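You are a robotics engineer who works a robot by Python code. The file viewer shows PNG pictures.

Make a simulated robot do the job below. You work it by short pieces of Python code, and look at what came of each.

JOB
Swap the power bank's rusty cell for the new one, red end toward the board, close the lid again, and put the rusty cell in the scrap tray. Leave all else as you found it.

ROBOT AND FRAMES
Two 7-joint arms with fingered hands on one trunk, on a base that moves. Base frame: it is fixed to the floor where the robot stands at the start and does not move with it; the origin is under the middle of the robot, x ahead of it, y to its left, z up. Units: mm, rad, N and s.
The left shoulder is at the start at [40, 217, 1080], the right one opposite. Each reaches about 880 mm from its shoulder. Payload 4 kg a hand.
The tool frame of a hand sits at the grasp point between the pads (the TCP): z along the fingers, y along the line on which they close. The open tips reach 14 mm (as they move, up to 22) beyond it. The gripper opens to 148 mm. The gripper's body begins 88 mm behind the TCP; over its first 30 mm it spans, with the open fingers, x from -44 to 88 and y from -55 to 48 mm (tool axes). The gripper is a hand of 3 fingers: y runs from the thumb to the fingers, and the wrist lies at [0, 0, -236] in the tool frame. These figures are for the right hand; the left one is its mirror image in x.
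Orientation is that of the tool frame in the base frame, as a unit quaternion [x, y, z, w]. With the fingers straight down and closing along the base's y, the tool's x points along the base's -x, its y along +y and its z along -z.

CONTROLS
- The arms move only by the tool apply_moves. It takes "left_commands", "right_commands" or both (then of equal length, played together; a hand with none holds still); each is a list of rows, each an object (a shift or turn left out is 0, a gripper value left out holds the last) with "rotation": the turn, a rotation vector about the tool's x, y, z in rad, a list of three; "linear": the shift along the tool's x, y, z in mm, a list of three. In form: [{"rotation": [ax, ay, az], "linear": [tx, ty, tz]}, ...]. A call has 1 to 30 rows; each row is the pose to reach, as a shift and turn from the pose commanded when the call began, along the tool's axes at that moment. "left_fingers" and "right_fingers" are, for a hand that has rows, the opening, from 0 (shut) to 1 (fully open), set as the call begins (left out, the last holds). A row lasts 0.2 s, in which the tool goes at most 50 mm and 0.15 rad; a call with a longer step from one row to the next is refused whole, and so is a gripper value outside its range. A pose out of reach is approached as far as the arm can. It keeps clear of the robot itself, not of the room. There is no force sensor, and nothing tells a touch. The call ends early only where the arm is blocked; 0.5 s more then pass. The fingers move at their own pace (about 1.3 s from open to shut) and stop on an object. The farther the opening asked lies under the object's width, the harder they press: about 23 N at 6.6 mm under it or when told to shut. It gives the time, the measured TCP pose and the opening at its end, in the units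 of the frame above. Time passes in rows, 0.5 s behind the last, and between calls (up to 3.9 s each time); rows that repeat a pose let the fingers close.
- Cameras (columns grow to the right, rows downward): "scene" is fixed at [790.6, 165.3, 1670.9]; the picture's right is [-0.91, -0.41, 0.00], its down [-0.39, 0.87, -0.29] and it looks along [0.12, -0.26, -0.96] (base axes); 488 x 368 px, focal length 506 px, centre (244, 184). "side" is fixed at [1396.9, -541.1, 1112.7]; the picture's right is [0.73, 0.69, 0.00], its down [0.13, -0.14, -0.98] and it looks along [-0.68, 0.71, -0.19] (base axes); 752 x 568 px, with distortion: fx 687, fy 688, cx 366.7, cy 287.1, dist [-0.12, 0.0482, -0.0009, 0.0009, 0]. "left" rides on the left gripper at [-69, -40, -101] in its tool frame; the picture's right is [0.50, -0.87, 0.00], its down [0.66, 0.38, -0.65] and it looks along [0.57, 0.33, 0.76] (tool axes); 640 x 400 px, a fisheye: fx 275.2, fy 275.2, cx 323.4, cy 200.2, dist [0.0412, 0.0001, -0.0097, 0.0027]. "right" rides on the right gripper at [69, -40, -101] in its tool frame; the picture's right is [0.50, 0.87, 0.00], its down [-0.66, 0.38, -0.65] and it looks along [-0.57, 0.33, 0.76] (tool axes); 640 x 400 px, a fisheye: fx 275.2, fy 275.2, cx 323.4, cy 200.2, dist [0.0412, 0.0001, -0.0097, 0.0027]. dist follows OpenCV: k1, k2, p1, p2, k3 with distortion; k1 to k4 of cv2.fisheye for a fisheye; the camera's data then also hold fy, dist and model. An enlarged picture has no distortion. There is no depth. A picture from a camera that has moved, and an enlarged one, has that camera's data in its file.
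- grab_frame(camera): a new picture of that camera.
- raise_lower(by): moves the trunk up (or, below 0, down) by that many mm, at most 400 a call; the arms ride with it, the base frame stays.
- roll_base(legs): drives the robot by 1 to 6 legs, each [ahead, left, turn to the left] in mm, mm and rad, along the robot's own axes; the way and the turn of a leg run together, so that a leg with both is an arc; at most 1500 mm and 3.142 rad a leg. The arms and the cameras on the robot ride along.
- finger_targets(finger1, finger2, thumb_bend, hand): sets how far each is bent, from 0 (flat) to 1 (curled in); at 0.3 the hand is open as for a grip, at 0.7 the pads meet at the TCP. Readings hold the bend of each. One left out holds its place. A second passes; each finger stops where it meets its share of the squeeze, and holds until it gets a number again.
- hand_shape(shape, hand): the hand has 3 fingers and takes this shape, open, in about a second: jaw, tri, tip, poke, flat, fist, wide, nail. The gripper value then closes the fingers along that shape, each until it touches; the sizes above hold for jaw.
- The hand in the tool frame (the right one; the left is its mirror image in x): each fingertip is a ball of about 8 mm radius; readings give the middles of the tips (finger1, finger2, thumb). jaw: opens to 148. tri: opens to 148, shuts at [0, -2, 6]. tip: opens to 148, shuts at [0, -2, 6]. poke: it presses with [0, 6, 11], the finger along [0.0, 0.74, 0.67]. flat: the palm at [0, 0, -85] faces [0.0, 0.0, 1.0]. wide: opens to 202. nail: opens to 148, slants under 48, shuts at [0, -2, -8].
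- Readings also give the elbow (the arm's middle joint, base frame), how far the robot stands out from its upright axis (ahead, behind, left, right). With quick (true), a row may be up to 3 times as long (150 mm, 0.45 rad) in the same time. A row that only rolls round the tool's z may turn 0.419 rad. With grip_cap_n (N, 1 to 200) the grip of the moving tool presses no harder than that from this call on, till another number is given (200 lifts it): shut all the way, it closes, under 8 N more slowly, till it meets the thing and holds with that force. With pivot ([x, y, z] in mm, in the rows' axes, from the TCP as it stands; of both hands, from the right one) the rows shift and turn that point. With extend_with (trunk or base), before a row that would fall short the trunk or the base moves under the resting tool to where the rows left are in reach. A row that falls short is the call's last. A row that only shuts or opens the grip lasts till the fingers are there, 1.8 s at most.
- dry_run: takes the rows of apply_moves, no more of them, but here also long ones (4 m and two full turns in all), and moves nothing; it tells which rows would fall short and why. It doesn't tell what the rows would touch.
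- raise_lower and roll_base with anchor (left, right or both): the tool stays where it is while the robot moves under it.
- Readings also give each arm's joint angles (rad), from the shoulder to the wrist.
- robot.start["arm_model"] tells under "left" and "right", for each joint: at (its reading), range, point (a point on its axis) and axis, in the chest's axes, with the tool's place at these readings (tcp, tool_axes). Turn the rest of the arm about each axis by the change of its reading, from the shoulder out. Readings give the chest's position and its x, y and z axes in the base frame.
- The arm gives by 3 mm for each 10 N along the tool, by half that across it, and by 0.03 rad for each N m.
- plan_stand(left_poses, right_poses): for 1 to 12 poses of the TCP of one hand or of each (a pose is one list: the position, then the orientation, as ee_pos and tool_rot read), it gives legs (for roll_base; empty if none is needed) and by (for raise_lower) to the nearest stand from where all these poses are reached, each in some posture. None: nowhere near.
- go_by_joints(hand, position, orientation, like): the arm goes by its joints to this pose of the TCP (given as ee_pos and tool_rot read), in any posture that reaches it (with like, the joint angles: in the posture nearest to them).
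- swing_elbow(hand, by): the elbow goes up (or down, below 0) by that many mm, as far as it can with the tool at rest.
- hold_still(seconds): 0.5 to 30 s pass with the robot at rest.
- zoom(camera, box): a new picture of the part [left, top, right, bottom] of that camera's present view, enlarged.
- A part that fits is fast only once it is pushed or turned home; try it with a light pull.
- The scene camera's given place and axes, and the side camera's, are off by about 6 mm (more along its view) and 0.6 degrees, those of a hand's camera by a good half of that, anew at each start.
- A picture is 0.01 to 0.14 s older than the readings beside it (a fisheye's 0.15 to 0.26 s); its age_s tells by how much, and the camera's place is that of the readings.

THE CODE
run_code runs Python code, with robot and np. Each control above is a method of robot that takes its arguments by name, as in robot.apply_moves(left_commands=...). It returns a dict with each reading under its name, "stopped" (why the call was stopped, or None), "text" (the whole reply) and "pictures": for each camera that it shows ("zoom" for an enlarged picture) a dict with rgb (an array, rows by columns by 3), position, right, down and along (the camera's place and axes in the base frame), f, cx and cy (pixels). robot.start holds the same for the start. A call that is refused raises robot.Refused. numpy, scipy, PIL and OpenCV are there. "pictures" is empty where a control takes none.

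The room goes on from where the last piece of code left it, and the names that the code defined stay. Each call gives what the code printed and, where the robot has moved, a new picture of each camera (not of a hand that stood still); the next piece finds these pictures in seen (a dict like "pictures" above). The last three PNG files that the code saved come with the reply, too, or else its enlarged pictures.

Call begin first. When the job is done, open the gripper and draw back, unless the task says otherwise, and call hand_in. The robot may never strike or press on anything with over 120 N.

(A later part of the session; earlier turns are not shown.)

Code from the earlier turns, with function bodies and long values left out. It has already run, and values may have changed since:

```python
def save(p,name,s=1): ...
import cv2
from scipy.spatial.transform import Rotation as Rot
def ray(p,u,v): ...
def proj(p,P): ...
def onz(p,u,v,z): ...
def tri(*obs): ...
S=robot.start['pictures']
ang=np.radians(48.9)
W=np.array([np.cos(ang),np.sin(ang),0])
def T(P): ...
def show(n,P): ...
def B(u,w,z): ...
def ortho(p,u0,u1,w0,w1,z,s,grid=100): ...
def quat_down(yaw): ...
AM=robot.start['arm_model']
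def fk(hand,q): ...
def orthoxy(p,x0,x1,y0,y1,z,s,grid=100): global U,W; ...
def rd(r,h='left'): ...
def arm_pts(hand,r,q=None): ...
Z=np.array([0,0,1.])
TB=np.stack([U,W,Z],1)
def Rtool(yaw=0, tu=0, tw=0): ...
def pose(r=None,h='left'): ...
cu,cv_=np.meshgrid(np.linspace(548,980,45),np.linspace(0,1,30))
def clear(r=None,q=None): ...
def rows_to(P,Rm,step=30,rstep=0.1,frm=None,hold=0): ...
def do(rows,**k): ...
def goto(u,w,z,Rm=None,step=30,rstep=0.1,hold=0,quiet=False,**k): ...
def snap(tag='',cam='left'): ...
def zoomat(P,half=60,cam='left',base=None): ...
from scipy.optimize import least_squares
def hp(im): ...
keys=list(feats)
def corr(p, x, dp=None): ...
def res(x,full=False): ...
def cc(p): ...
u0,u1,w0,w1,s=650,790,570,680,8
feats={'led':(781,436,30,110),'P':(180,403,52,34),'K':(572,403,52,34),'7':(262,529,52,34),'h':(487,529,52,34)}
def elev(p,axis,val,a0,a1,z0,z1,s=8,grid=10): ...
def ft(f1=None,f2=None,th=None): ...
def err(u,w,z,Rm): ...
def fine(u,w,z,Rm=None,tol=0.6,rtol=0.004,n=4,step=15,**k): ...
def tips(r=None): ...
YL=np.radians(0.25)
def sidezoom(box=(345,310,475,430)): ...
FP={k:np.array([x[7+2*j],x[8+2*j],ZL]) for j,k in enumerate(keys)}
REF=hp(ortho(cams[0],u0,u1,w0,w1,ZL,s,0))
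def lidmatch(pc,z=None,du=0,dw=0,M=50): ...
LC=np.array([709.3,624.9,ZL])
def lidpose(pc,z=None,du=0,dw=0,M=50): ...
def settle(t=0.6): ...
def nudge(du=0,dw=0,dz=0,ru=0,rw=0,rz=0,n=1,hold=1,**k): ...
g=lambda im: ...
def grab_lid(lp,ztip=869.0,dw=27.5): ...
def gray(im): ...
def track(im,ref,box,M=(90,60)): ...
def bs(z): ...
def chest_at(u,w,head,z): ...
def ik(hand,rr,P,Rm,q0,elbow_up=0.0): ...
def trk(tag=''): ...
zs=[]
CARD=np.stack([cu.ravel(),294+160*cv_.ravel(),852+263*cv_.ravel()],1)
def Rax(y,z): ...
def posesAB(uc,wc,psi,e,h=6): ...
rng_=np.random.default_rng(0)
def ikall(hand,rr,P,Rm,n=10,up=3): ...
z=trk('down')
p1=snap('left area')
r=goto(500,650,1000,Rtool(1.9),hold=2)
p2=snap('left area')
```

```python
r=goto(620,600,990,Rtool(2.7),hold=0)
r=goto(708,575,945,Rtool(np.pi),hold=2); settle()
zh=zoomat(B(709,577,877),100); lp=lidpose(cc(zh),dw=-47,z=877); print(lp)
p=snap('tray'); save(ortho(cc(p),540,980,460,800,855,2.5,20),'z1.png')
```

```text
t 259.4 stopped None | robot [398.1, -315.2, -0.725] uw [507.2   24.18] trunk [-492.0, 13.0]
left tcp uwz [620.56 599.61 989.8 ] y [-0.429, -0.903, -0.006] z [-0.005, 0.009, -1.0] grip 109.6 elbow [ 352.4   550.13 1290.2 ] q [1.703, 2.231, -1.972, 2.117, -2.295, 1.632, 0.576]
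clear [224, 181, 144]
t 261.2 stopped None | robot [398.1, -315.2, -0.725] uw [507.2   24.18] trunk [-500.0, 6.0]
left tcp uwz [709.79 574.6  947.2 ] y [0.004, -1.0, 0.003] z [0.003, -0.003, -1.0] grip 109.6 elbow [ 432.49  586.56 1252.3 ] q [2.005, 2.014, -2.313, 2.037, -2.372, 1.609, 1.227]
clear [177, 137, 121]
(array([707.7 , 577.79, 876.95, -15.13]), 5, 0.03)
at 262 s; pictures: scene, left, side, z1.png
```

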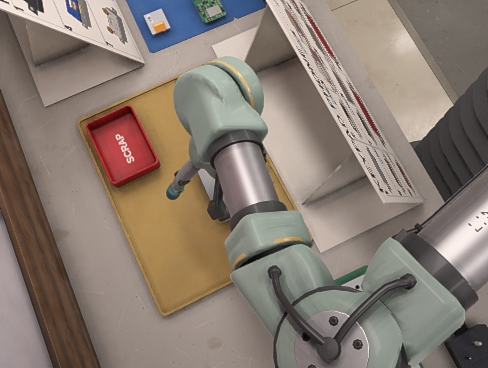

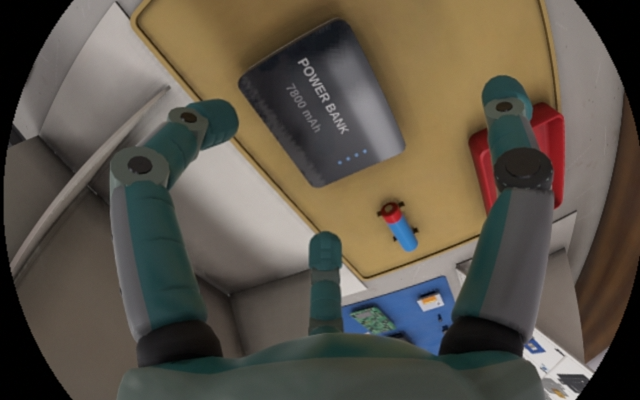

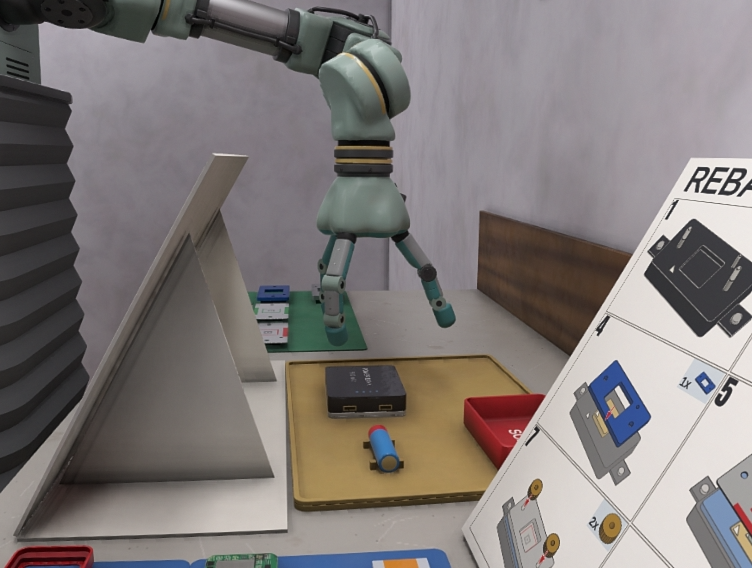

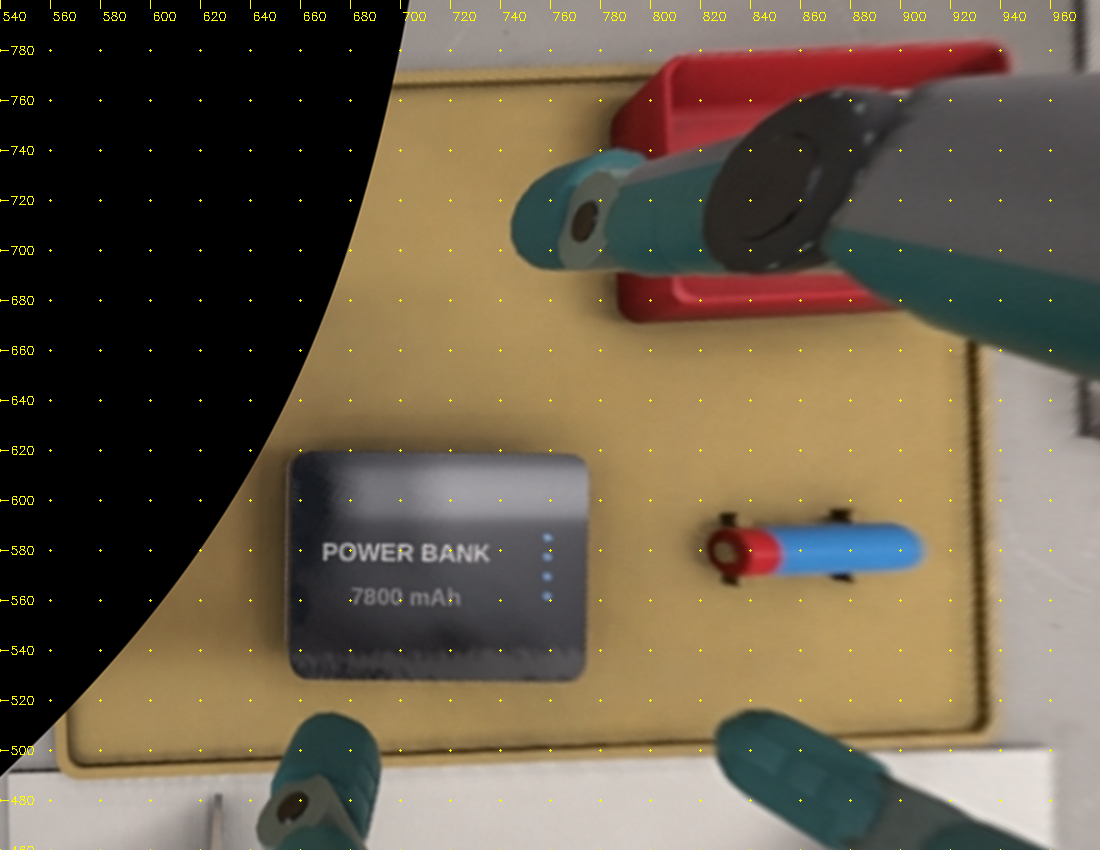

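```python
def grab21(cu_,cw_,yaw,ztip=870.0,dw=27.5,th=0.5):
    # yaw: tool yaw (0: y=+W); lid centre cu_,cw_
    Rm=Rtool(yaw)
    u=cu_-dw*np.sin(yaw); w=cw_+dw*np.cos(yaw); zt=ztip+6
    goto(u,w,zt+28,Rm,step=15,hold=1,quiet=True)
    goto(u,w,zt+10,Rm,step=8,hold=2,quiet=True); settle()
    goto(u,w,zt,Rm,step=4,hold=2,quiet=True); settle()
    e,a=err(u,w,zt,Rm); print('err',e,a*1000,clear())
    if np.abs(e).max()>1.2:
        nudge(*(-0.7*e)); settle(); print('err',err(u,w,zt,Rm)[0])
    ft(0.49,0.49,0.335); settle(0.6)
    ft(0.6,0.6,th); r=settle(1.2); print(r['left_bend'],r['left_fingertips']); print(tips())
grab21(lp[0][0],lp[0][1],np.pi+YL+lp[0][3]/1000)
r=nudge(0,0,5,n=2,hold=1)
r=nudge(-18,135,0,ru=-0.018,rz=0.03,n=12,hold=1)
r=nudge(0,0,-5,n=3,hold=1); r=settle(); rd(r)
BX=(395,335,545,447); z=sidezoom(BX); save(z,'z1.png',1.5)
```

```text
err [ 0.26 -1.56  0.3 ] [1.88 0.69 6.82] [194, 94, 94]
err [ 0.54  1.47 -0.3 ]
[0.49, 0.49, 0.34] [[-41.2, 23.4, 5.8], [40.9, 23.8, 6.3], [-0.8, -79.8, 6.2]] 97.3 None
[0.52, 0.52, 0.46] [[-32.8, 24.0, 8.2], [32.8, 24.8, 8.7], [-0.2, -66.0, 7.3]] 81.6 None
[0.52, 0.52, 0.46] [[-33.3, 25.8, 8.1], [32.8, 24.8, 8.7], [-0.2, -66.0, 7.3]]
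[[674.58 526.38 870.02]
 [740.69 527.12 869.54]
 [708.04 618.05 870.95]]
t 277.3 stopped None | robot [398.2, -315.2, -0.725] uw [507.27  24.24] trunk [-505.0, 1.0]
left tcp uwz [689.58 684.63 877.5 ] y [0.021, -1.0, 0.014] z [-0.003, -0.014, -1.0] grip 81.0 elbow [ 518.28  608.85 1320.1 ] q [1.44, 1.721, -2.295, 1.494, -1.653, 0.843, 1.075]
at 277 s; pictures: scene, left, side, z1.png
```

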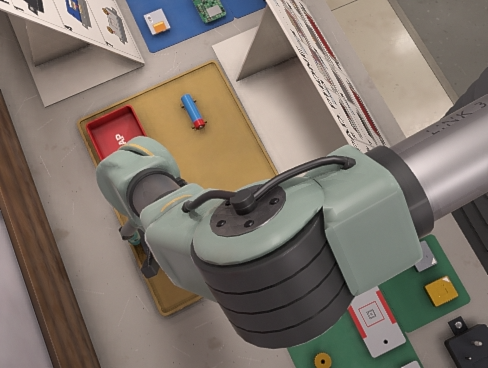

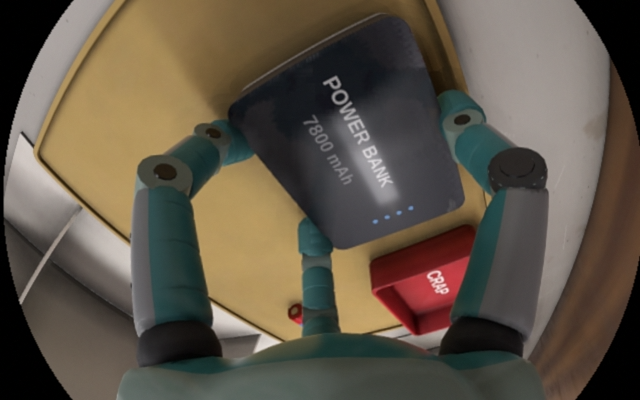

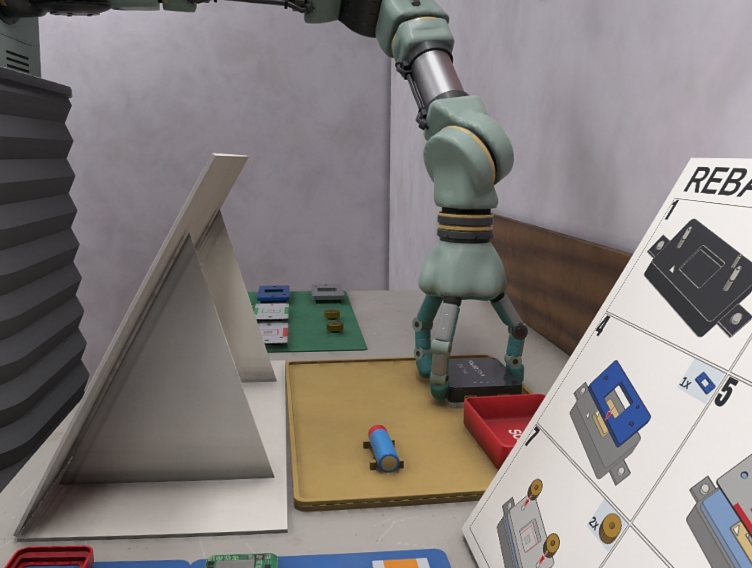

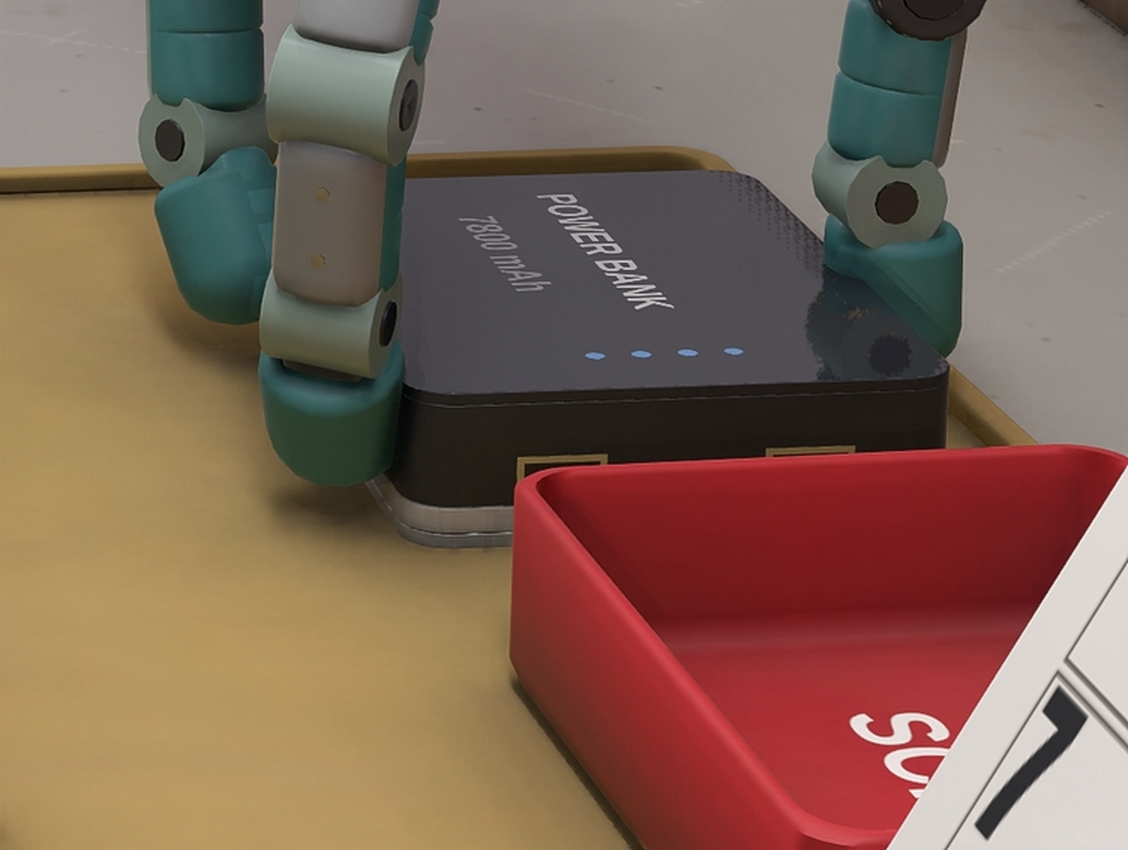

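```python
def traypos():
    im=robot.grab_frame(camera='side')['pictures']['side']['rgb']
    a=track(im,S['side']['rgb'],(331,488,362,510),M=(50,6)); b=track(im,S['side']['rgb'],(316,354,340,372),M=(45,4))
    return a,b
for d in (22,12,12):
    r=nudge(0,d,0,n=6,hold=1); print(T(pose()[0]),traypos(),r['stopped'])
```

```text
[689.57 705.33 876.9 ] ((-42, 2, 0.96), (-33, 1, 0.94)) None
[690.18 715.28 878.1 ] ((-35, 0, 0.97), (-25, 0, 0.98)) None
[689.5  729.29 878.4 ] ((-21, -2, 0.96), (-13, -1, 0.98)) None
at 282 s; pictures: scene, left, side
```

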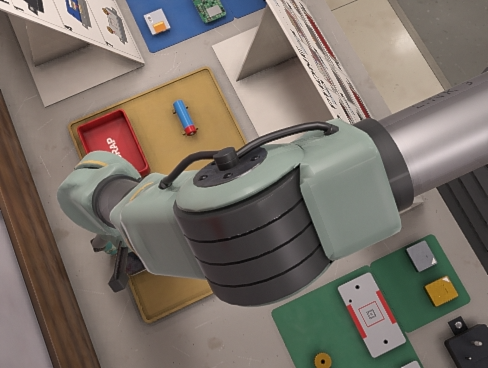

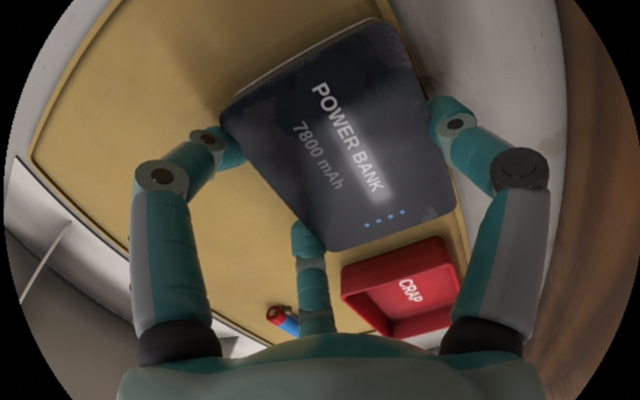

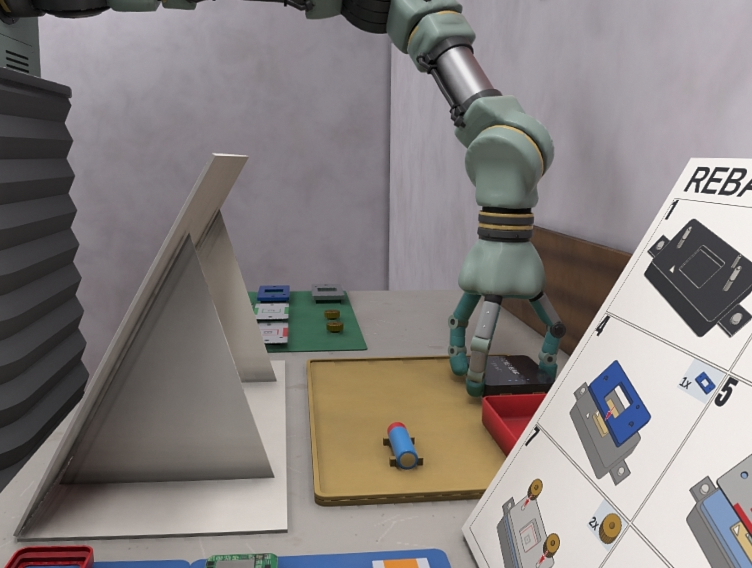

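```python
r=nudge(0,15,0,n=6,hold=1); print(T(pose()[0]),traypos(),r['stopped'])
r=nudge(0,-14,0,n=3,hold=0)
r=nudge(0,-10,22,n=4,hold=1); rd(r); print(r['left_fingertips'])
zh=zoomat(pose()[0]+20*W,120); P=T(pose()[0]); print(lidpose(cc(zh),du=P[0]-709.3,dw=P[1]+22-625,z=P[2]))
```

```text
[688.58 744.8  878.7 ] ((-5, -4, 0.99), (0, -2, 0.93)) None
t 287.0 stopped None | robot [398.1, -315.2, -0.725] uw [507.2   24.18] trunk [-508.0, -3.0]
left tcp uwz [689.82 721.47 897.8 ] y [0.021, -1.0, 0.013] z [-0.001, -0.013, -1.0] grip 79.5 elbow [ 525.18  608.09 1332.4 ] q [1.168, 1.703, -2.032, 1.367, -1.482, 0.883, 0.871]
[[-32.3, 30.8, 8.4], [32.6, 31.6, 8.4], [0.5, -57.7, 7.2]]
(array([690.37, 743.5 , 898.32,   0.47]), 1, 0.0)
at 287 s; pictures: scene, left, side, 456_zoom.png
```

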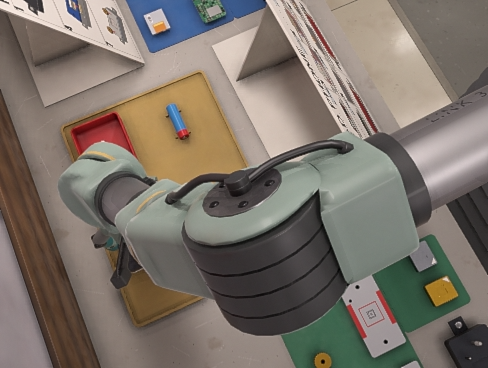

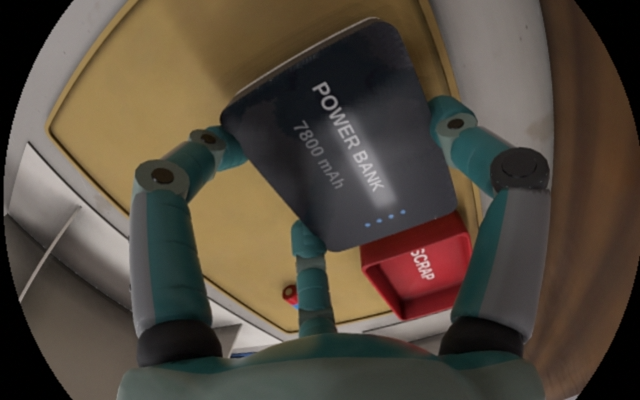

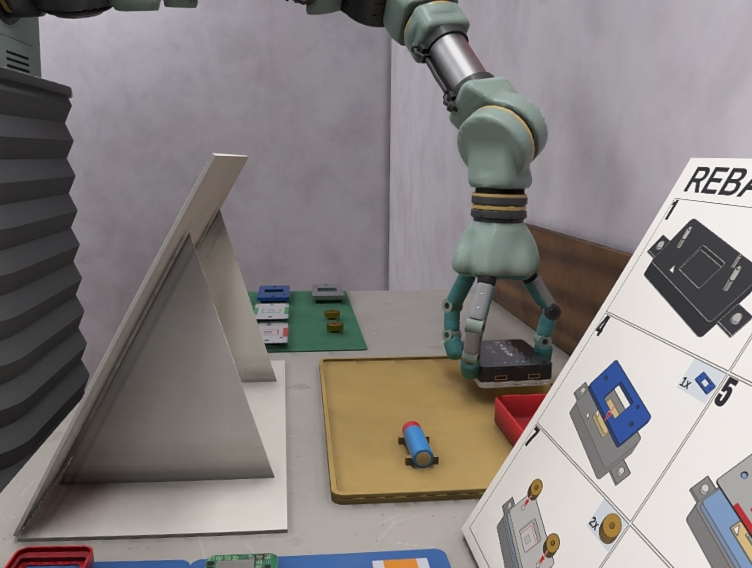

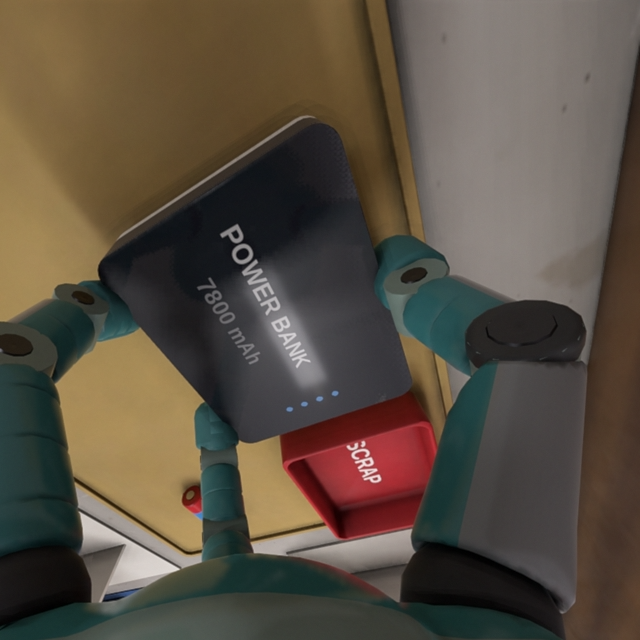

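```python
Rm=Rtool(np.radians(78))@Rot.from_rotvec([0,0,0]).as_matrix()
rows=rows_to(B(472,685,898),Rm,step=14,rstep=0.08,hold=1); print(len(rows),robot.dry_run(left_commands=rows)['text'])
r=do(rows); rd(r); print(r['left_fingertips'])
BX=(415,285,535,375); z=sidezoom(BX); save(z,'z1.png',1.5)
```

```text
24 every row is in reach
left fingertips at the last pose, as now bent (base frame): [[813.0, 250.0, 891.0], [762.0, 212.0, 891.0], [841.0, 160.0, 892.0]]
t 292.2 stopped None | robot [398.1, -315.2, -0.725] uw [507.2   24.18] trunk [-508.0, -3.0]
left tcp uwz [472.26 684.42 900.  ] y [-0.978, 0.209, -0.006] z [0.005, -0.008, -1.0] grip 79.5 elbow [ 372.86  563.34 1370.2 ] q [1.265, 2.142, -2.334, 1.614, -1.482, 0.649, -1.115]
[[-32.3, 30.8, 8.4], [32.6, 31.6, 8.4], [0.5, -57.7, 7.2]]
at 292 s; pictures: scene, left, side, z1.png
```

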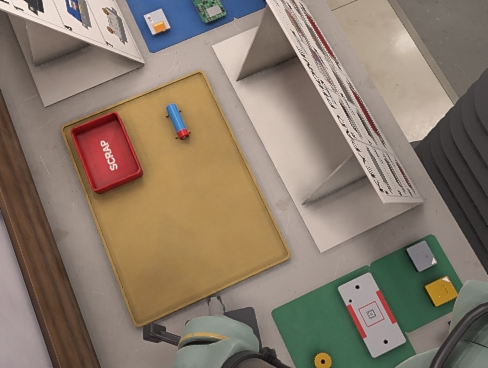

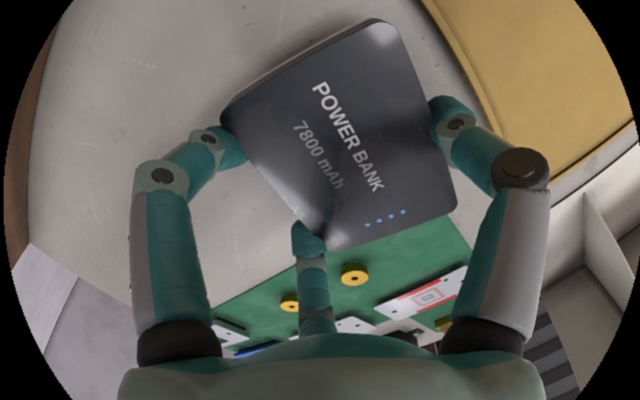

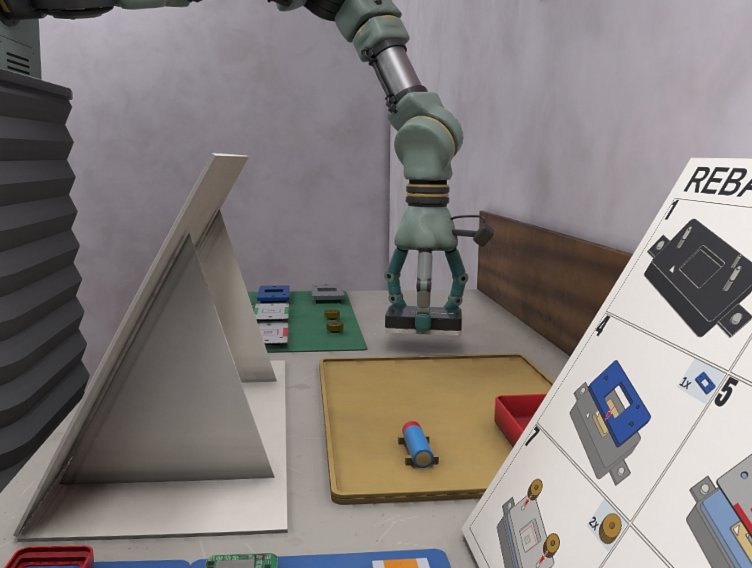

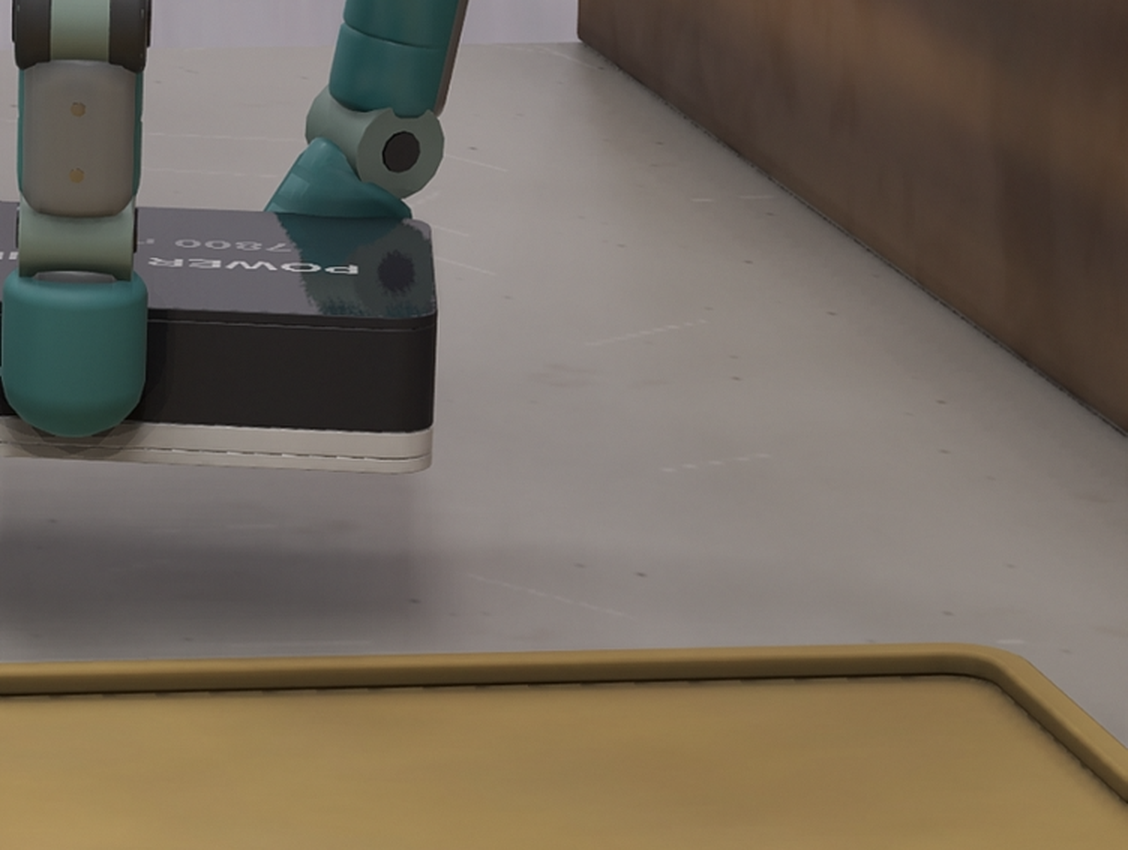

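```python
r=nudge(0,0,-20,n=5,hold=1); r=nudge(0,0,-7,n=5,hold=2); rd(r)
BX=(365,285,485,375); z0=sidezoom(BX)
ft(0.5,0.5,0.42); ft(0.47,0.47,0.36); ft(0.42,0.42,0.3); settle()
z=sidezoom(BX); save(np.hstack([z0['rgb'],z['rgb']]),'z1.png')
r=nudge(0,0,70,n=4,hold=1); settle()
zh=zoomat(B(485,682,872),90); save(ortho(cc(zh),410,570,600,760,872.3,6,10),'z2.png')
```

```text
t 295.1 stopped None | robot [398.1, -315.2, -0.725] uw [507.2   24.18] trunk [-508.0, -3.0]
left tcp uwz [473.03 685.22 872.9 ] y [-0.978, 0.207, -0.007] z [0.006, -0.006, -1.0] grip 79.5 elbow [ 379.58  570.39 1350.3 ] q [1.354, 2.098, -2.454, 1.56, -1.468, 0.595, -1.1]
[0.5, 0.52, 0.45] [[-33.0, 33.8, 7.9], [32.8, 25.4, 7.8], [0.0, -63.6, 7.0]] 87.3 None
[0.47, 0.47, 0.38] [[-43.9, 23.5, 4.6], [43.0, 25.8, 6.1], [-0.1, -72.5, 5.8]] 90.7 None
[0.42, 0.42, 0.3] [[-51.5, 29.8, 6.2], [50.7, 30.4, 6.1], [-0.5, -83.8, 5.6]] 110.0 None
at 302 s; pictures: scene, left, side, z1.png, z2.png
```

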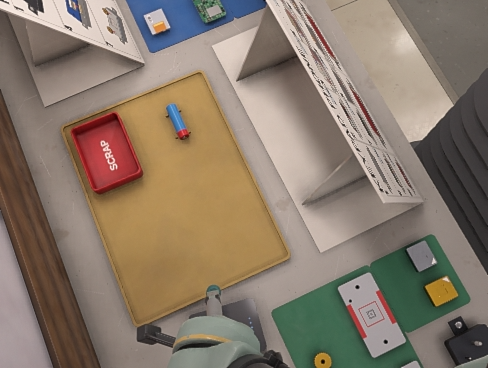

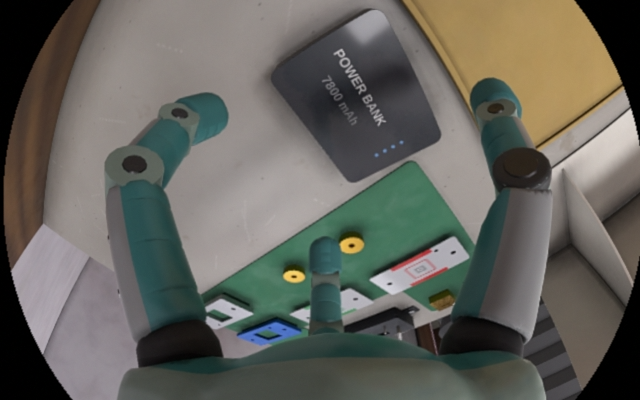

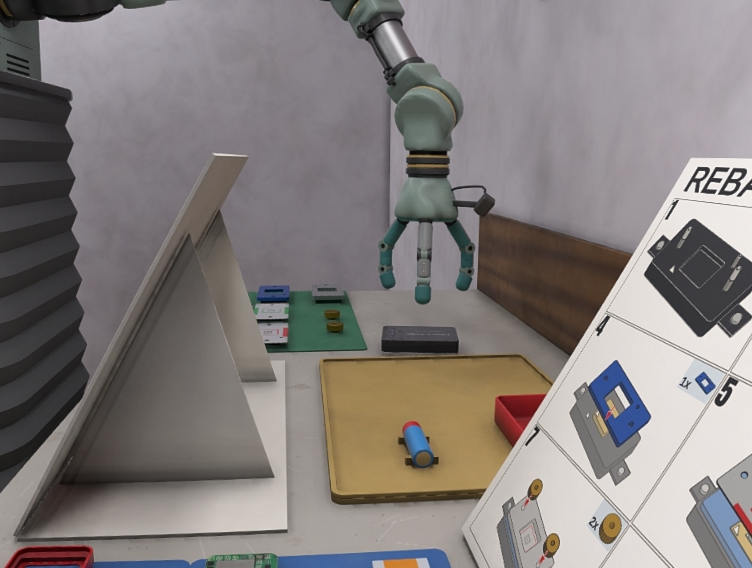

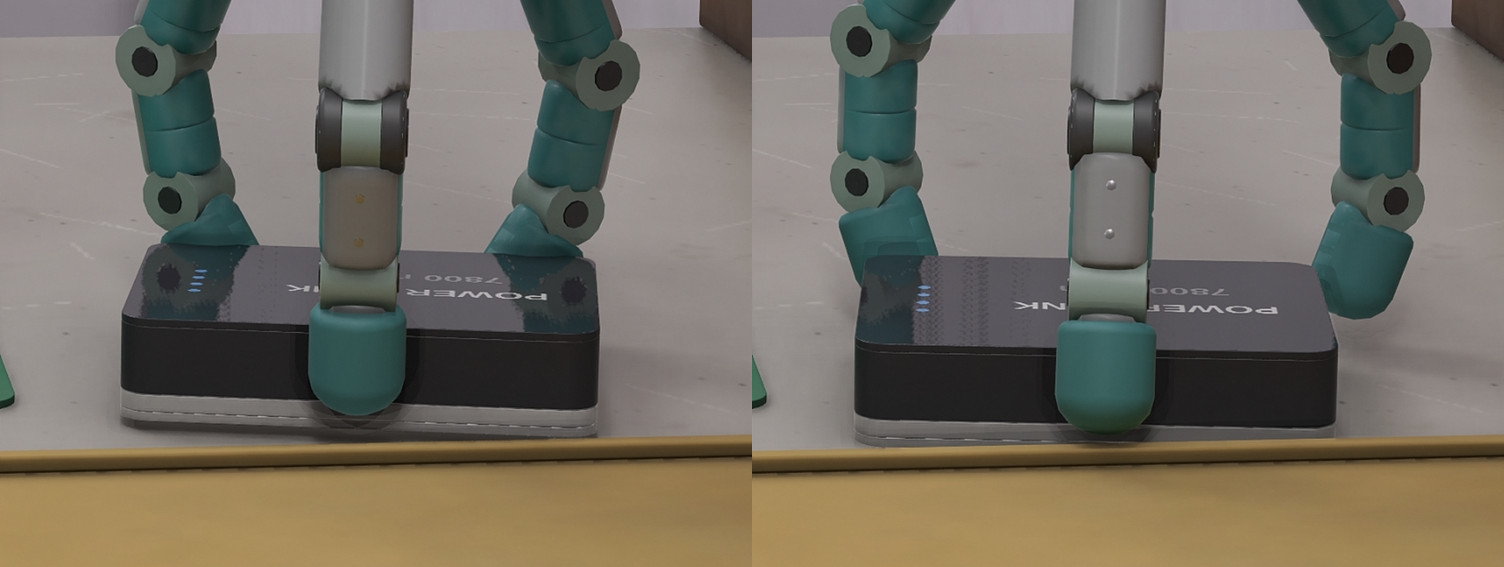

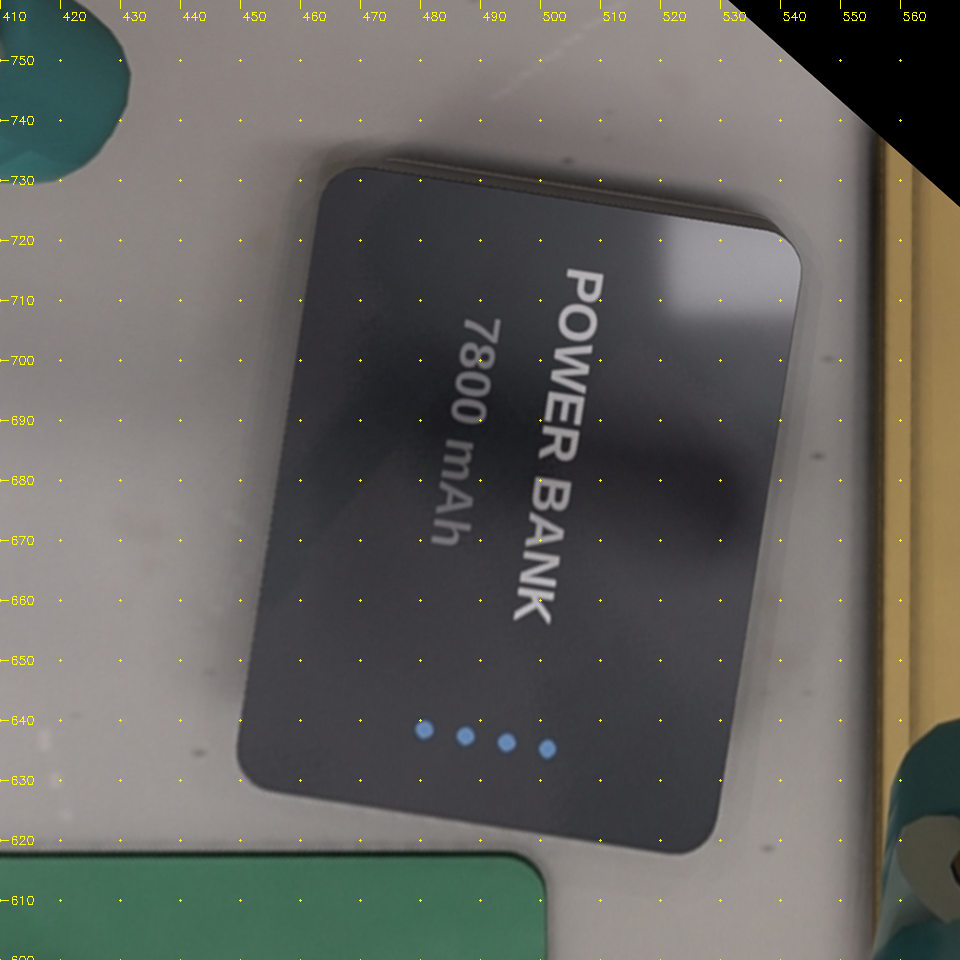

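```python
def lidpose2(pc,g,M=60,it=2,free=4):
    g=np.array(list(g)+[0,0][:6-len(g)],float)
    def Rg(y): return Rot.from_rotvec([y[4],y[5],0]).as_matrix()@Rot.from_rotvec([0,0,y[3]-YL]).as_matrix()
    for _ in range(it):
        uu,ww=np.meshgrid(np.arange(u0,u1,1/s),np.arange(w1,w0,-1/s))
        Pl=np.stack([uu.ravel()-LC[0],ww.ravel()-LC[1],0*uu.ravel()],1)
        px=proj(pc,(Pl@Rg(g).T+g[:3])@TB.T).astype(np.float32)
        im=cv2.remap(pc['rgb'],px[:,0].reshape(uu.shape),px[:,1].reshape(uu.shape),cv2.INTER_CUBIC); G=hp(im); m_={}
        for k in keys:
            x_=int(round((FP[k][0]-u0)*s)); y_=int(round((w1-FP[k][1])*s)); a,b=feats[k][2:]
            t=REF[y_-b:y_+b+1,x_-a:x_+a+1]
            m=cv2.matchTemplate(G[y_-b-M:y_+b+1+M,x_-a-M:x_+a+1+M],t,cv2.TM_CCOEFF_NORMED)
            _,mx,_,(X,Y)=cv2.minMaxLoc(m)
            if 0<X<2*M and 0<Y<2*M and mx>0.55:
                dx=0.5*(m[Y,X-1]-m[Y,X+1])/(m[Y,X-1]-2*m[Y,X]+m[Y,X+1]); dy=0.5*(m[Y-1,X]-m[Y+1,X])/(m[Y-1,X]-2*m[Y,X]+m[Y+1,X])
                pl=FP[k]-LC+[(X+dx-M)/s,-(Y+dy-M)/s,0]; pl[2]=0
                m_[k]=proj(pc,TB@(Rg(g)@pl+g[:3]))[0]
        if len(m_)<3: print('few matches',len(m_)); return g
        def f(y):
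            yy=g.copy(); yy[:free]=y
            return np.concatenate([proj(pc,TB@(Rg(yy)@((FP[k]-LC)*[1,1,0])+yy[:3]))[0]-v for k,v in m_.items()])
        so=least_squares(f,g[:free],x_scale=[1,1,1,0.01,0.01,0.01][:free]); g[:free]=so.x
    print('lid',g[:3],'yaw deg',round(np.degrees(g[3]),2),'tilt',np.round(g[4:],3),len(m_),round(float(so.fun.std()),2))
    return g
G=lidpose2(cc(zh),(496,675,872.3,np.radians(-99)))
r=goto(700,640,990,Rtool(0),hold=2)
ims=[]
for b in (0.7,0.85,1.0):
    ft(0.42,0.42,b); r=settle(0.8); print(r['left_fingertips']); z=sidezoom((335,130,495,330)); im=z['rgb'].copy()
    P,Rm=pose()
    for zt in range(-120,21,20):
        for yt in range(-80,61,20):
            c=proj(z,P+Rm@[0,yt,zt])[0]-[4*z['f']/687,1*z['f']/687]; cv2.circle(im,(int(c[0]),int(c[1])),2,(255,255,0) if (yt or zt) else (255,0,0),-1)
    ims.append(im[:,130:620])
save(np.hstack(ims),'z1.png')
```

```text
lid [496.1  674.59 871.77] yaw deg -98.8 tilt [0. 0.] 5 0.05
t 306.6 stopped None | robot [398.1, -315.2, -0.725] uw [507.2   24.18] trunk [-504.0, 2.0]
left tcp uwz [700.5  641.08 991.  ] y [-0.004, 1.0, 0.002] z [-0.007, 0.002, -1.0] grip 108.8 elbow [ 481.46  594.77 1400.8 ] q [0.831, 1.915, -1.494, 1.862, -1.794, 1.063, -1.909]
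clear [252, 218, 188]
[0.42, 0.42, 0.7] [[-51.5, 29.8, 6.2], [50.7, 30.4, 6.1], [0.0, -9.1, 5.4]] 49.7 None
[[-51.5, 29.8, 6.2], [50.7, 30.4, 6.1], [-1.0, -8.7, 5.9]]
[0.42, 0.42, 0.89] [[-51.5, 29.8, 6.2], [50.7, 30.4, 6.1], [0.7, 15.5, -14.7]] 42.8 None
[[-51.5, 29.8, 6.2], [50.7, 30.4, 6.1], [-0.3, 17.0, -20.5]]
[0.42, 0.42, 1.0] [[-51.5, 29.8, 6.2], [50.7, 30.4, 6.1], [-0.3, 27.5, -38.6]] 53.5 None
[[-51.5, 29.8, 6.2], [50.7, 30.4, 6.1], [0.0, 28.7, -37.7]]
at 313 s; pictures: scene, left, side, z1.png
```

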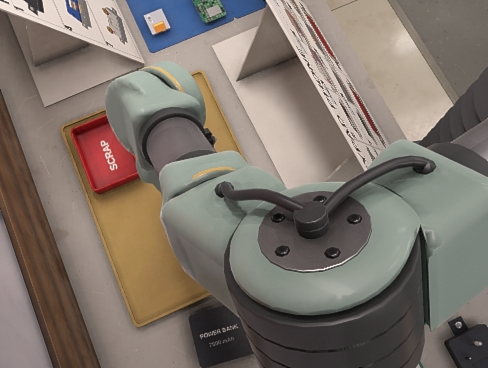

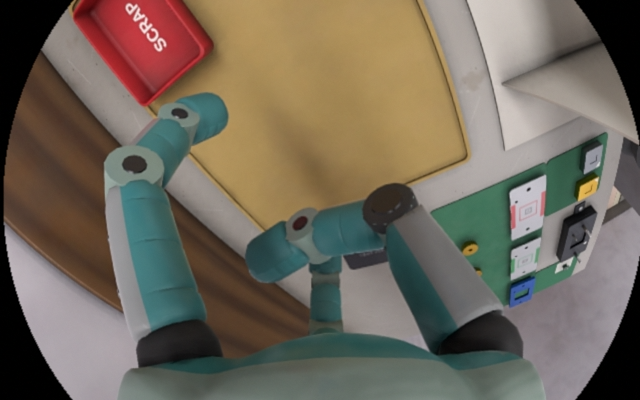

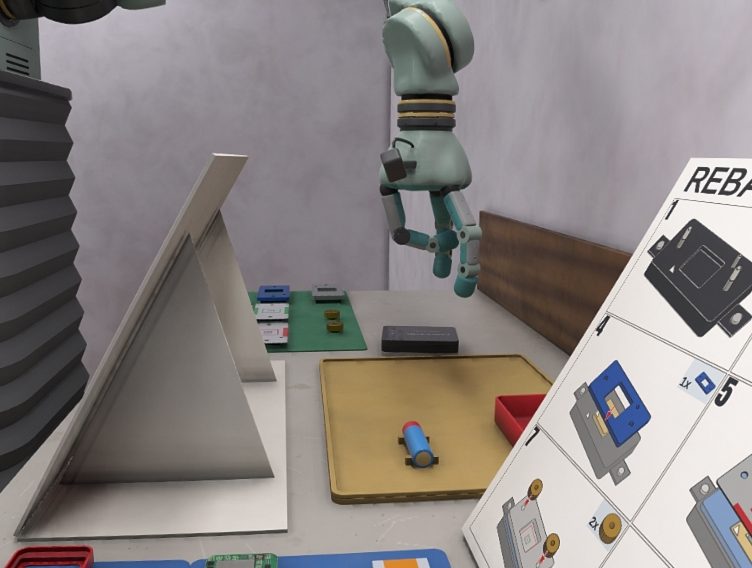

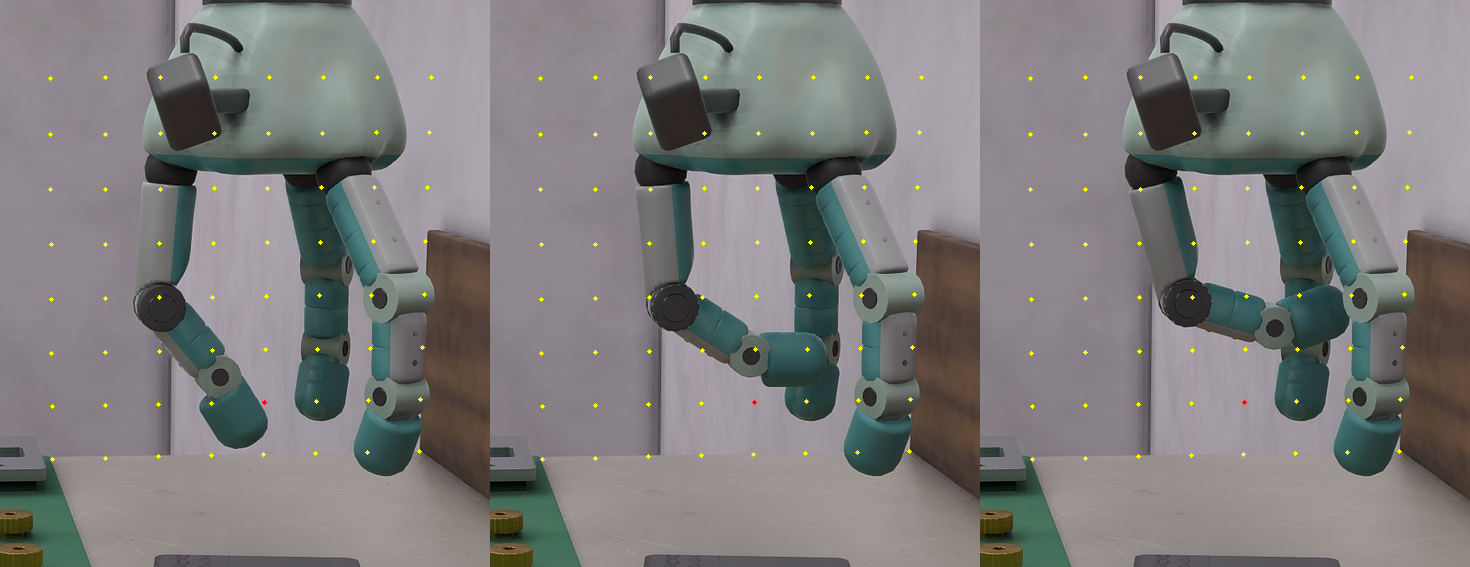

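```python
ZT=848.5
def posesAB(uc,wc,psi,e,h=6):
    a=np.array([np.cos(psi),np.sin(psi),0]); c=np.array([uc,wc,ZT+h])
    RA=Rax(-a,-Z); PA=TB@(c+5*a+Z*(17+6))
    zb=np.cos(e)*a-np.sin(e)*Z; RB=Rax(-Z,zb)
    PB=TB@(c-42*a+Z*3.7)-RB@np.array([0,27,6])
    return PA,RA,PB,RB
PA,RA,PB,RB=posesAB(488,678,np.radians(80),np.radians(25))
print(T(PA-RA[:,2]*236),T(PB-RB[:,2]*236))
for phi in (30,38,45):
  for ur in (300,350,400):
    line=[]
    for zc in (1100,1180):
        rr=chest_at(ur,-20,ang-np.radians(phi),zc)
        line.append([round(np.linalg.norm(arm_pts(h,rr,np.zeros(7))[0][1]-(P-Rm[:,2]*236))) for h,P,Rm in (('left',PA,RA),('right',PB,RB))])
    print(phi,ur,line)
print('max',np.linalg.norm(np.diff(fk('left',[0,0,0,0.3,0,0,0])[0][[1,5]],axis=0)))
```

```text
[ 488.87  682.92 1113.5 ] [444.6  431.88 984.94]
30 300 [[656, 535], [659, 558]]
30 350 [[631, 544], [634, 566]]
30 400 [[608, 557], [612, 578]]
38 300 [[626, 562], [629, 583]]
38 350 [[601, 569], [605, 590]]
38 400 [[580, 581], [583, 601]]
45 300 [[601, 584], [605, 605]]
45 350 [[577, 590], [581, 610]]
45 400 [[557, 600], [560, 620]]
max 644.9294633984368
at 313 s; pictures: none, as the robot has not moved
```

```python
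def ikm(hand,rr,P,Rm,n=8,seed=None):
    rg=np.array(AM[hand]['range']); out=[]
    for i in range(n):
        q0=rg[:,0]+(rg[:,1]-rg[:,0])*rng_.uniform(0.2,0.8,7) if (seed is None or i) else np.array(seed)
        def f(q):
            p,R_=arm_pts(hand,rr,q); m=np.minimum(q-rg[:,0],rg[:,1]-q)
            return np.concatenate([p[-1]-P,300*Rot.from_matrix(R_@Rm.T).as_rotvec(),1.0*np.maximum(0.6-m,0)**2])
        so=least_squares(f,np.clip(q0,rg[:,0]+0.02,rg[:,1]-0.02),bounds=(rg[:,0],rg[:,1]),max_nfev=60)
        if np.linalg.norm(so.fun[:6])<0.5:
            q=so.x; p=arm_pts(hand,rr,q)[0]@TB
            cl=[round(np.linalg.norm((p[a]+np.linspace(0,1,25)[:,None]*(p[b]-p[a]))[:,None]-CARD[None],axis=2).min()) for a,b in ((1,3),(3,5),(5,7))]
            out.append((round(np.minimum(q-rg[:,0],rg[:,1]-q).min(),2),q,p[3],cl))
    out.sort(key=lambda t:-t[0]); return out
for phi,ur,zc in ((35,330,1100),(35,330,1200),(30,360,1150),(40,300,1150)):
    rr=chest_at(ur,-15,ang-np.radians(phi),zc); print(phi,ur,zc)
    for hand,P,Rm in (('left',PA,RA),('right',PB,RB)):
        for t in ikm(hand,rr,P,Rm,5)[:2]: print('   ',hand,*t)
pl=lambda P,Rm:list(map(float,P))+list(map(float,Rot.from_matrix(Rm).as_quat()))
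print(robot.plan_stand(left_poses=[pl(PA,RA),pl(PA+[0,0,60],RA)],right_poses=[pl(PB,RB)])['text'])
```

```text
35 330 1100
    left 0.7 [ 1.57  0.43 -1.49  0.79  2.17 -1.99 -1.69] [ 276.48  501.88 1099.65] [276, 213, 236]
    left 0.27 [ 1.33 -0.13  0.69  0.79  1.39  2.51 -0.95] [ 410.31  426.33 1035.27] [139, 133, 236]
    right 0.2 [ 1.28 -0.21 -1.57  1.29  0.56 -1.31 -1.41] [642.85 235.61 998.81] [126, 32, 114]
    right 0.19 [ 1.36 -0.21 -1.67  1.29  0.61 -1.28 -1.32] [ 645.05  240.81 1021.42] [133, 34, 114]
35 330 1200
    left 0.59 [ 1.4   0.4  -1.45  0.73 -2.27  1.79  0.2 ] [ 283.96  495.11 1141.71] [269, 209, 236]
    left 0.23 [ 1.25 -0.17  0.95  0.73  1.5   2.07 -0.68] [ 412.43  414.42 1101.08] [138, 120, 236]
    right 0.16 [ 1.06 -0.24 -1.57  1.11  0.26 -1.11 -1.45] [ 614.87  215.02 1029.43] [160, 49, 114]
    right 0.16 [ 1.06 -0.24 -1.57  1.11  0.26 -1.11 -1.46] [ 614.66  214.71 1028.77] [160, 49, 114]
30 360 1150
    left 0.59 [ 1.48  0.35 -1.48  0.74 -2.28  1.89  0.13] [ 288.58  488.24 1120.98] [262, 205, 236]
    left 0.16 [ 1.68 -0.24  2.12  0.74  0.64  1.56 -0.51] [ 429.96  416.13 1171.84] [136, 115, 236]
    right 0.19 [ 0.96 -0.21 -1.28  1.28  0.27 -1.34 -1.64] [628.95 224.14 955.35] [113, 32, 114]
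    right 0.14 [ 0.84 -0.26 -1.09  1.28  2.56  1.31  0.58] [602.43 208.67 927.44] [112, 40, 114]
40 300 1150
    left 0.78 [ 1.55  0.49 -1.68  0.81 -2.06  1.78  0.29] [ 269.34  511.87 1138.08] [286, 217, 236]
    left 0.61 [ 1.64  0.47 -1.96  0.81 -1.76  1.63  0.33] [ 274.84  510.08 1162.12] [283, 216, 236]
    right 0.14 [ 1.17 -0.26 -1.57  1.14  0.4  -1.09 -1.53] [ 605.57  205.56 1014.42] [160, 52, 114]
    right 0.07 [ 0.87 -0.33 -1.1   1.14  2.73  1.09  0.54] [557.14 179.69 943.06] [145, 65, 114]
legs: [[-75.0, 0.0, 0.0], [0.0, 0.0, 1.047]]
by: -300.0
at 313 s; pictures: scene, side
```

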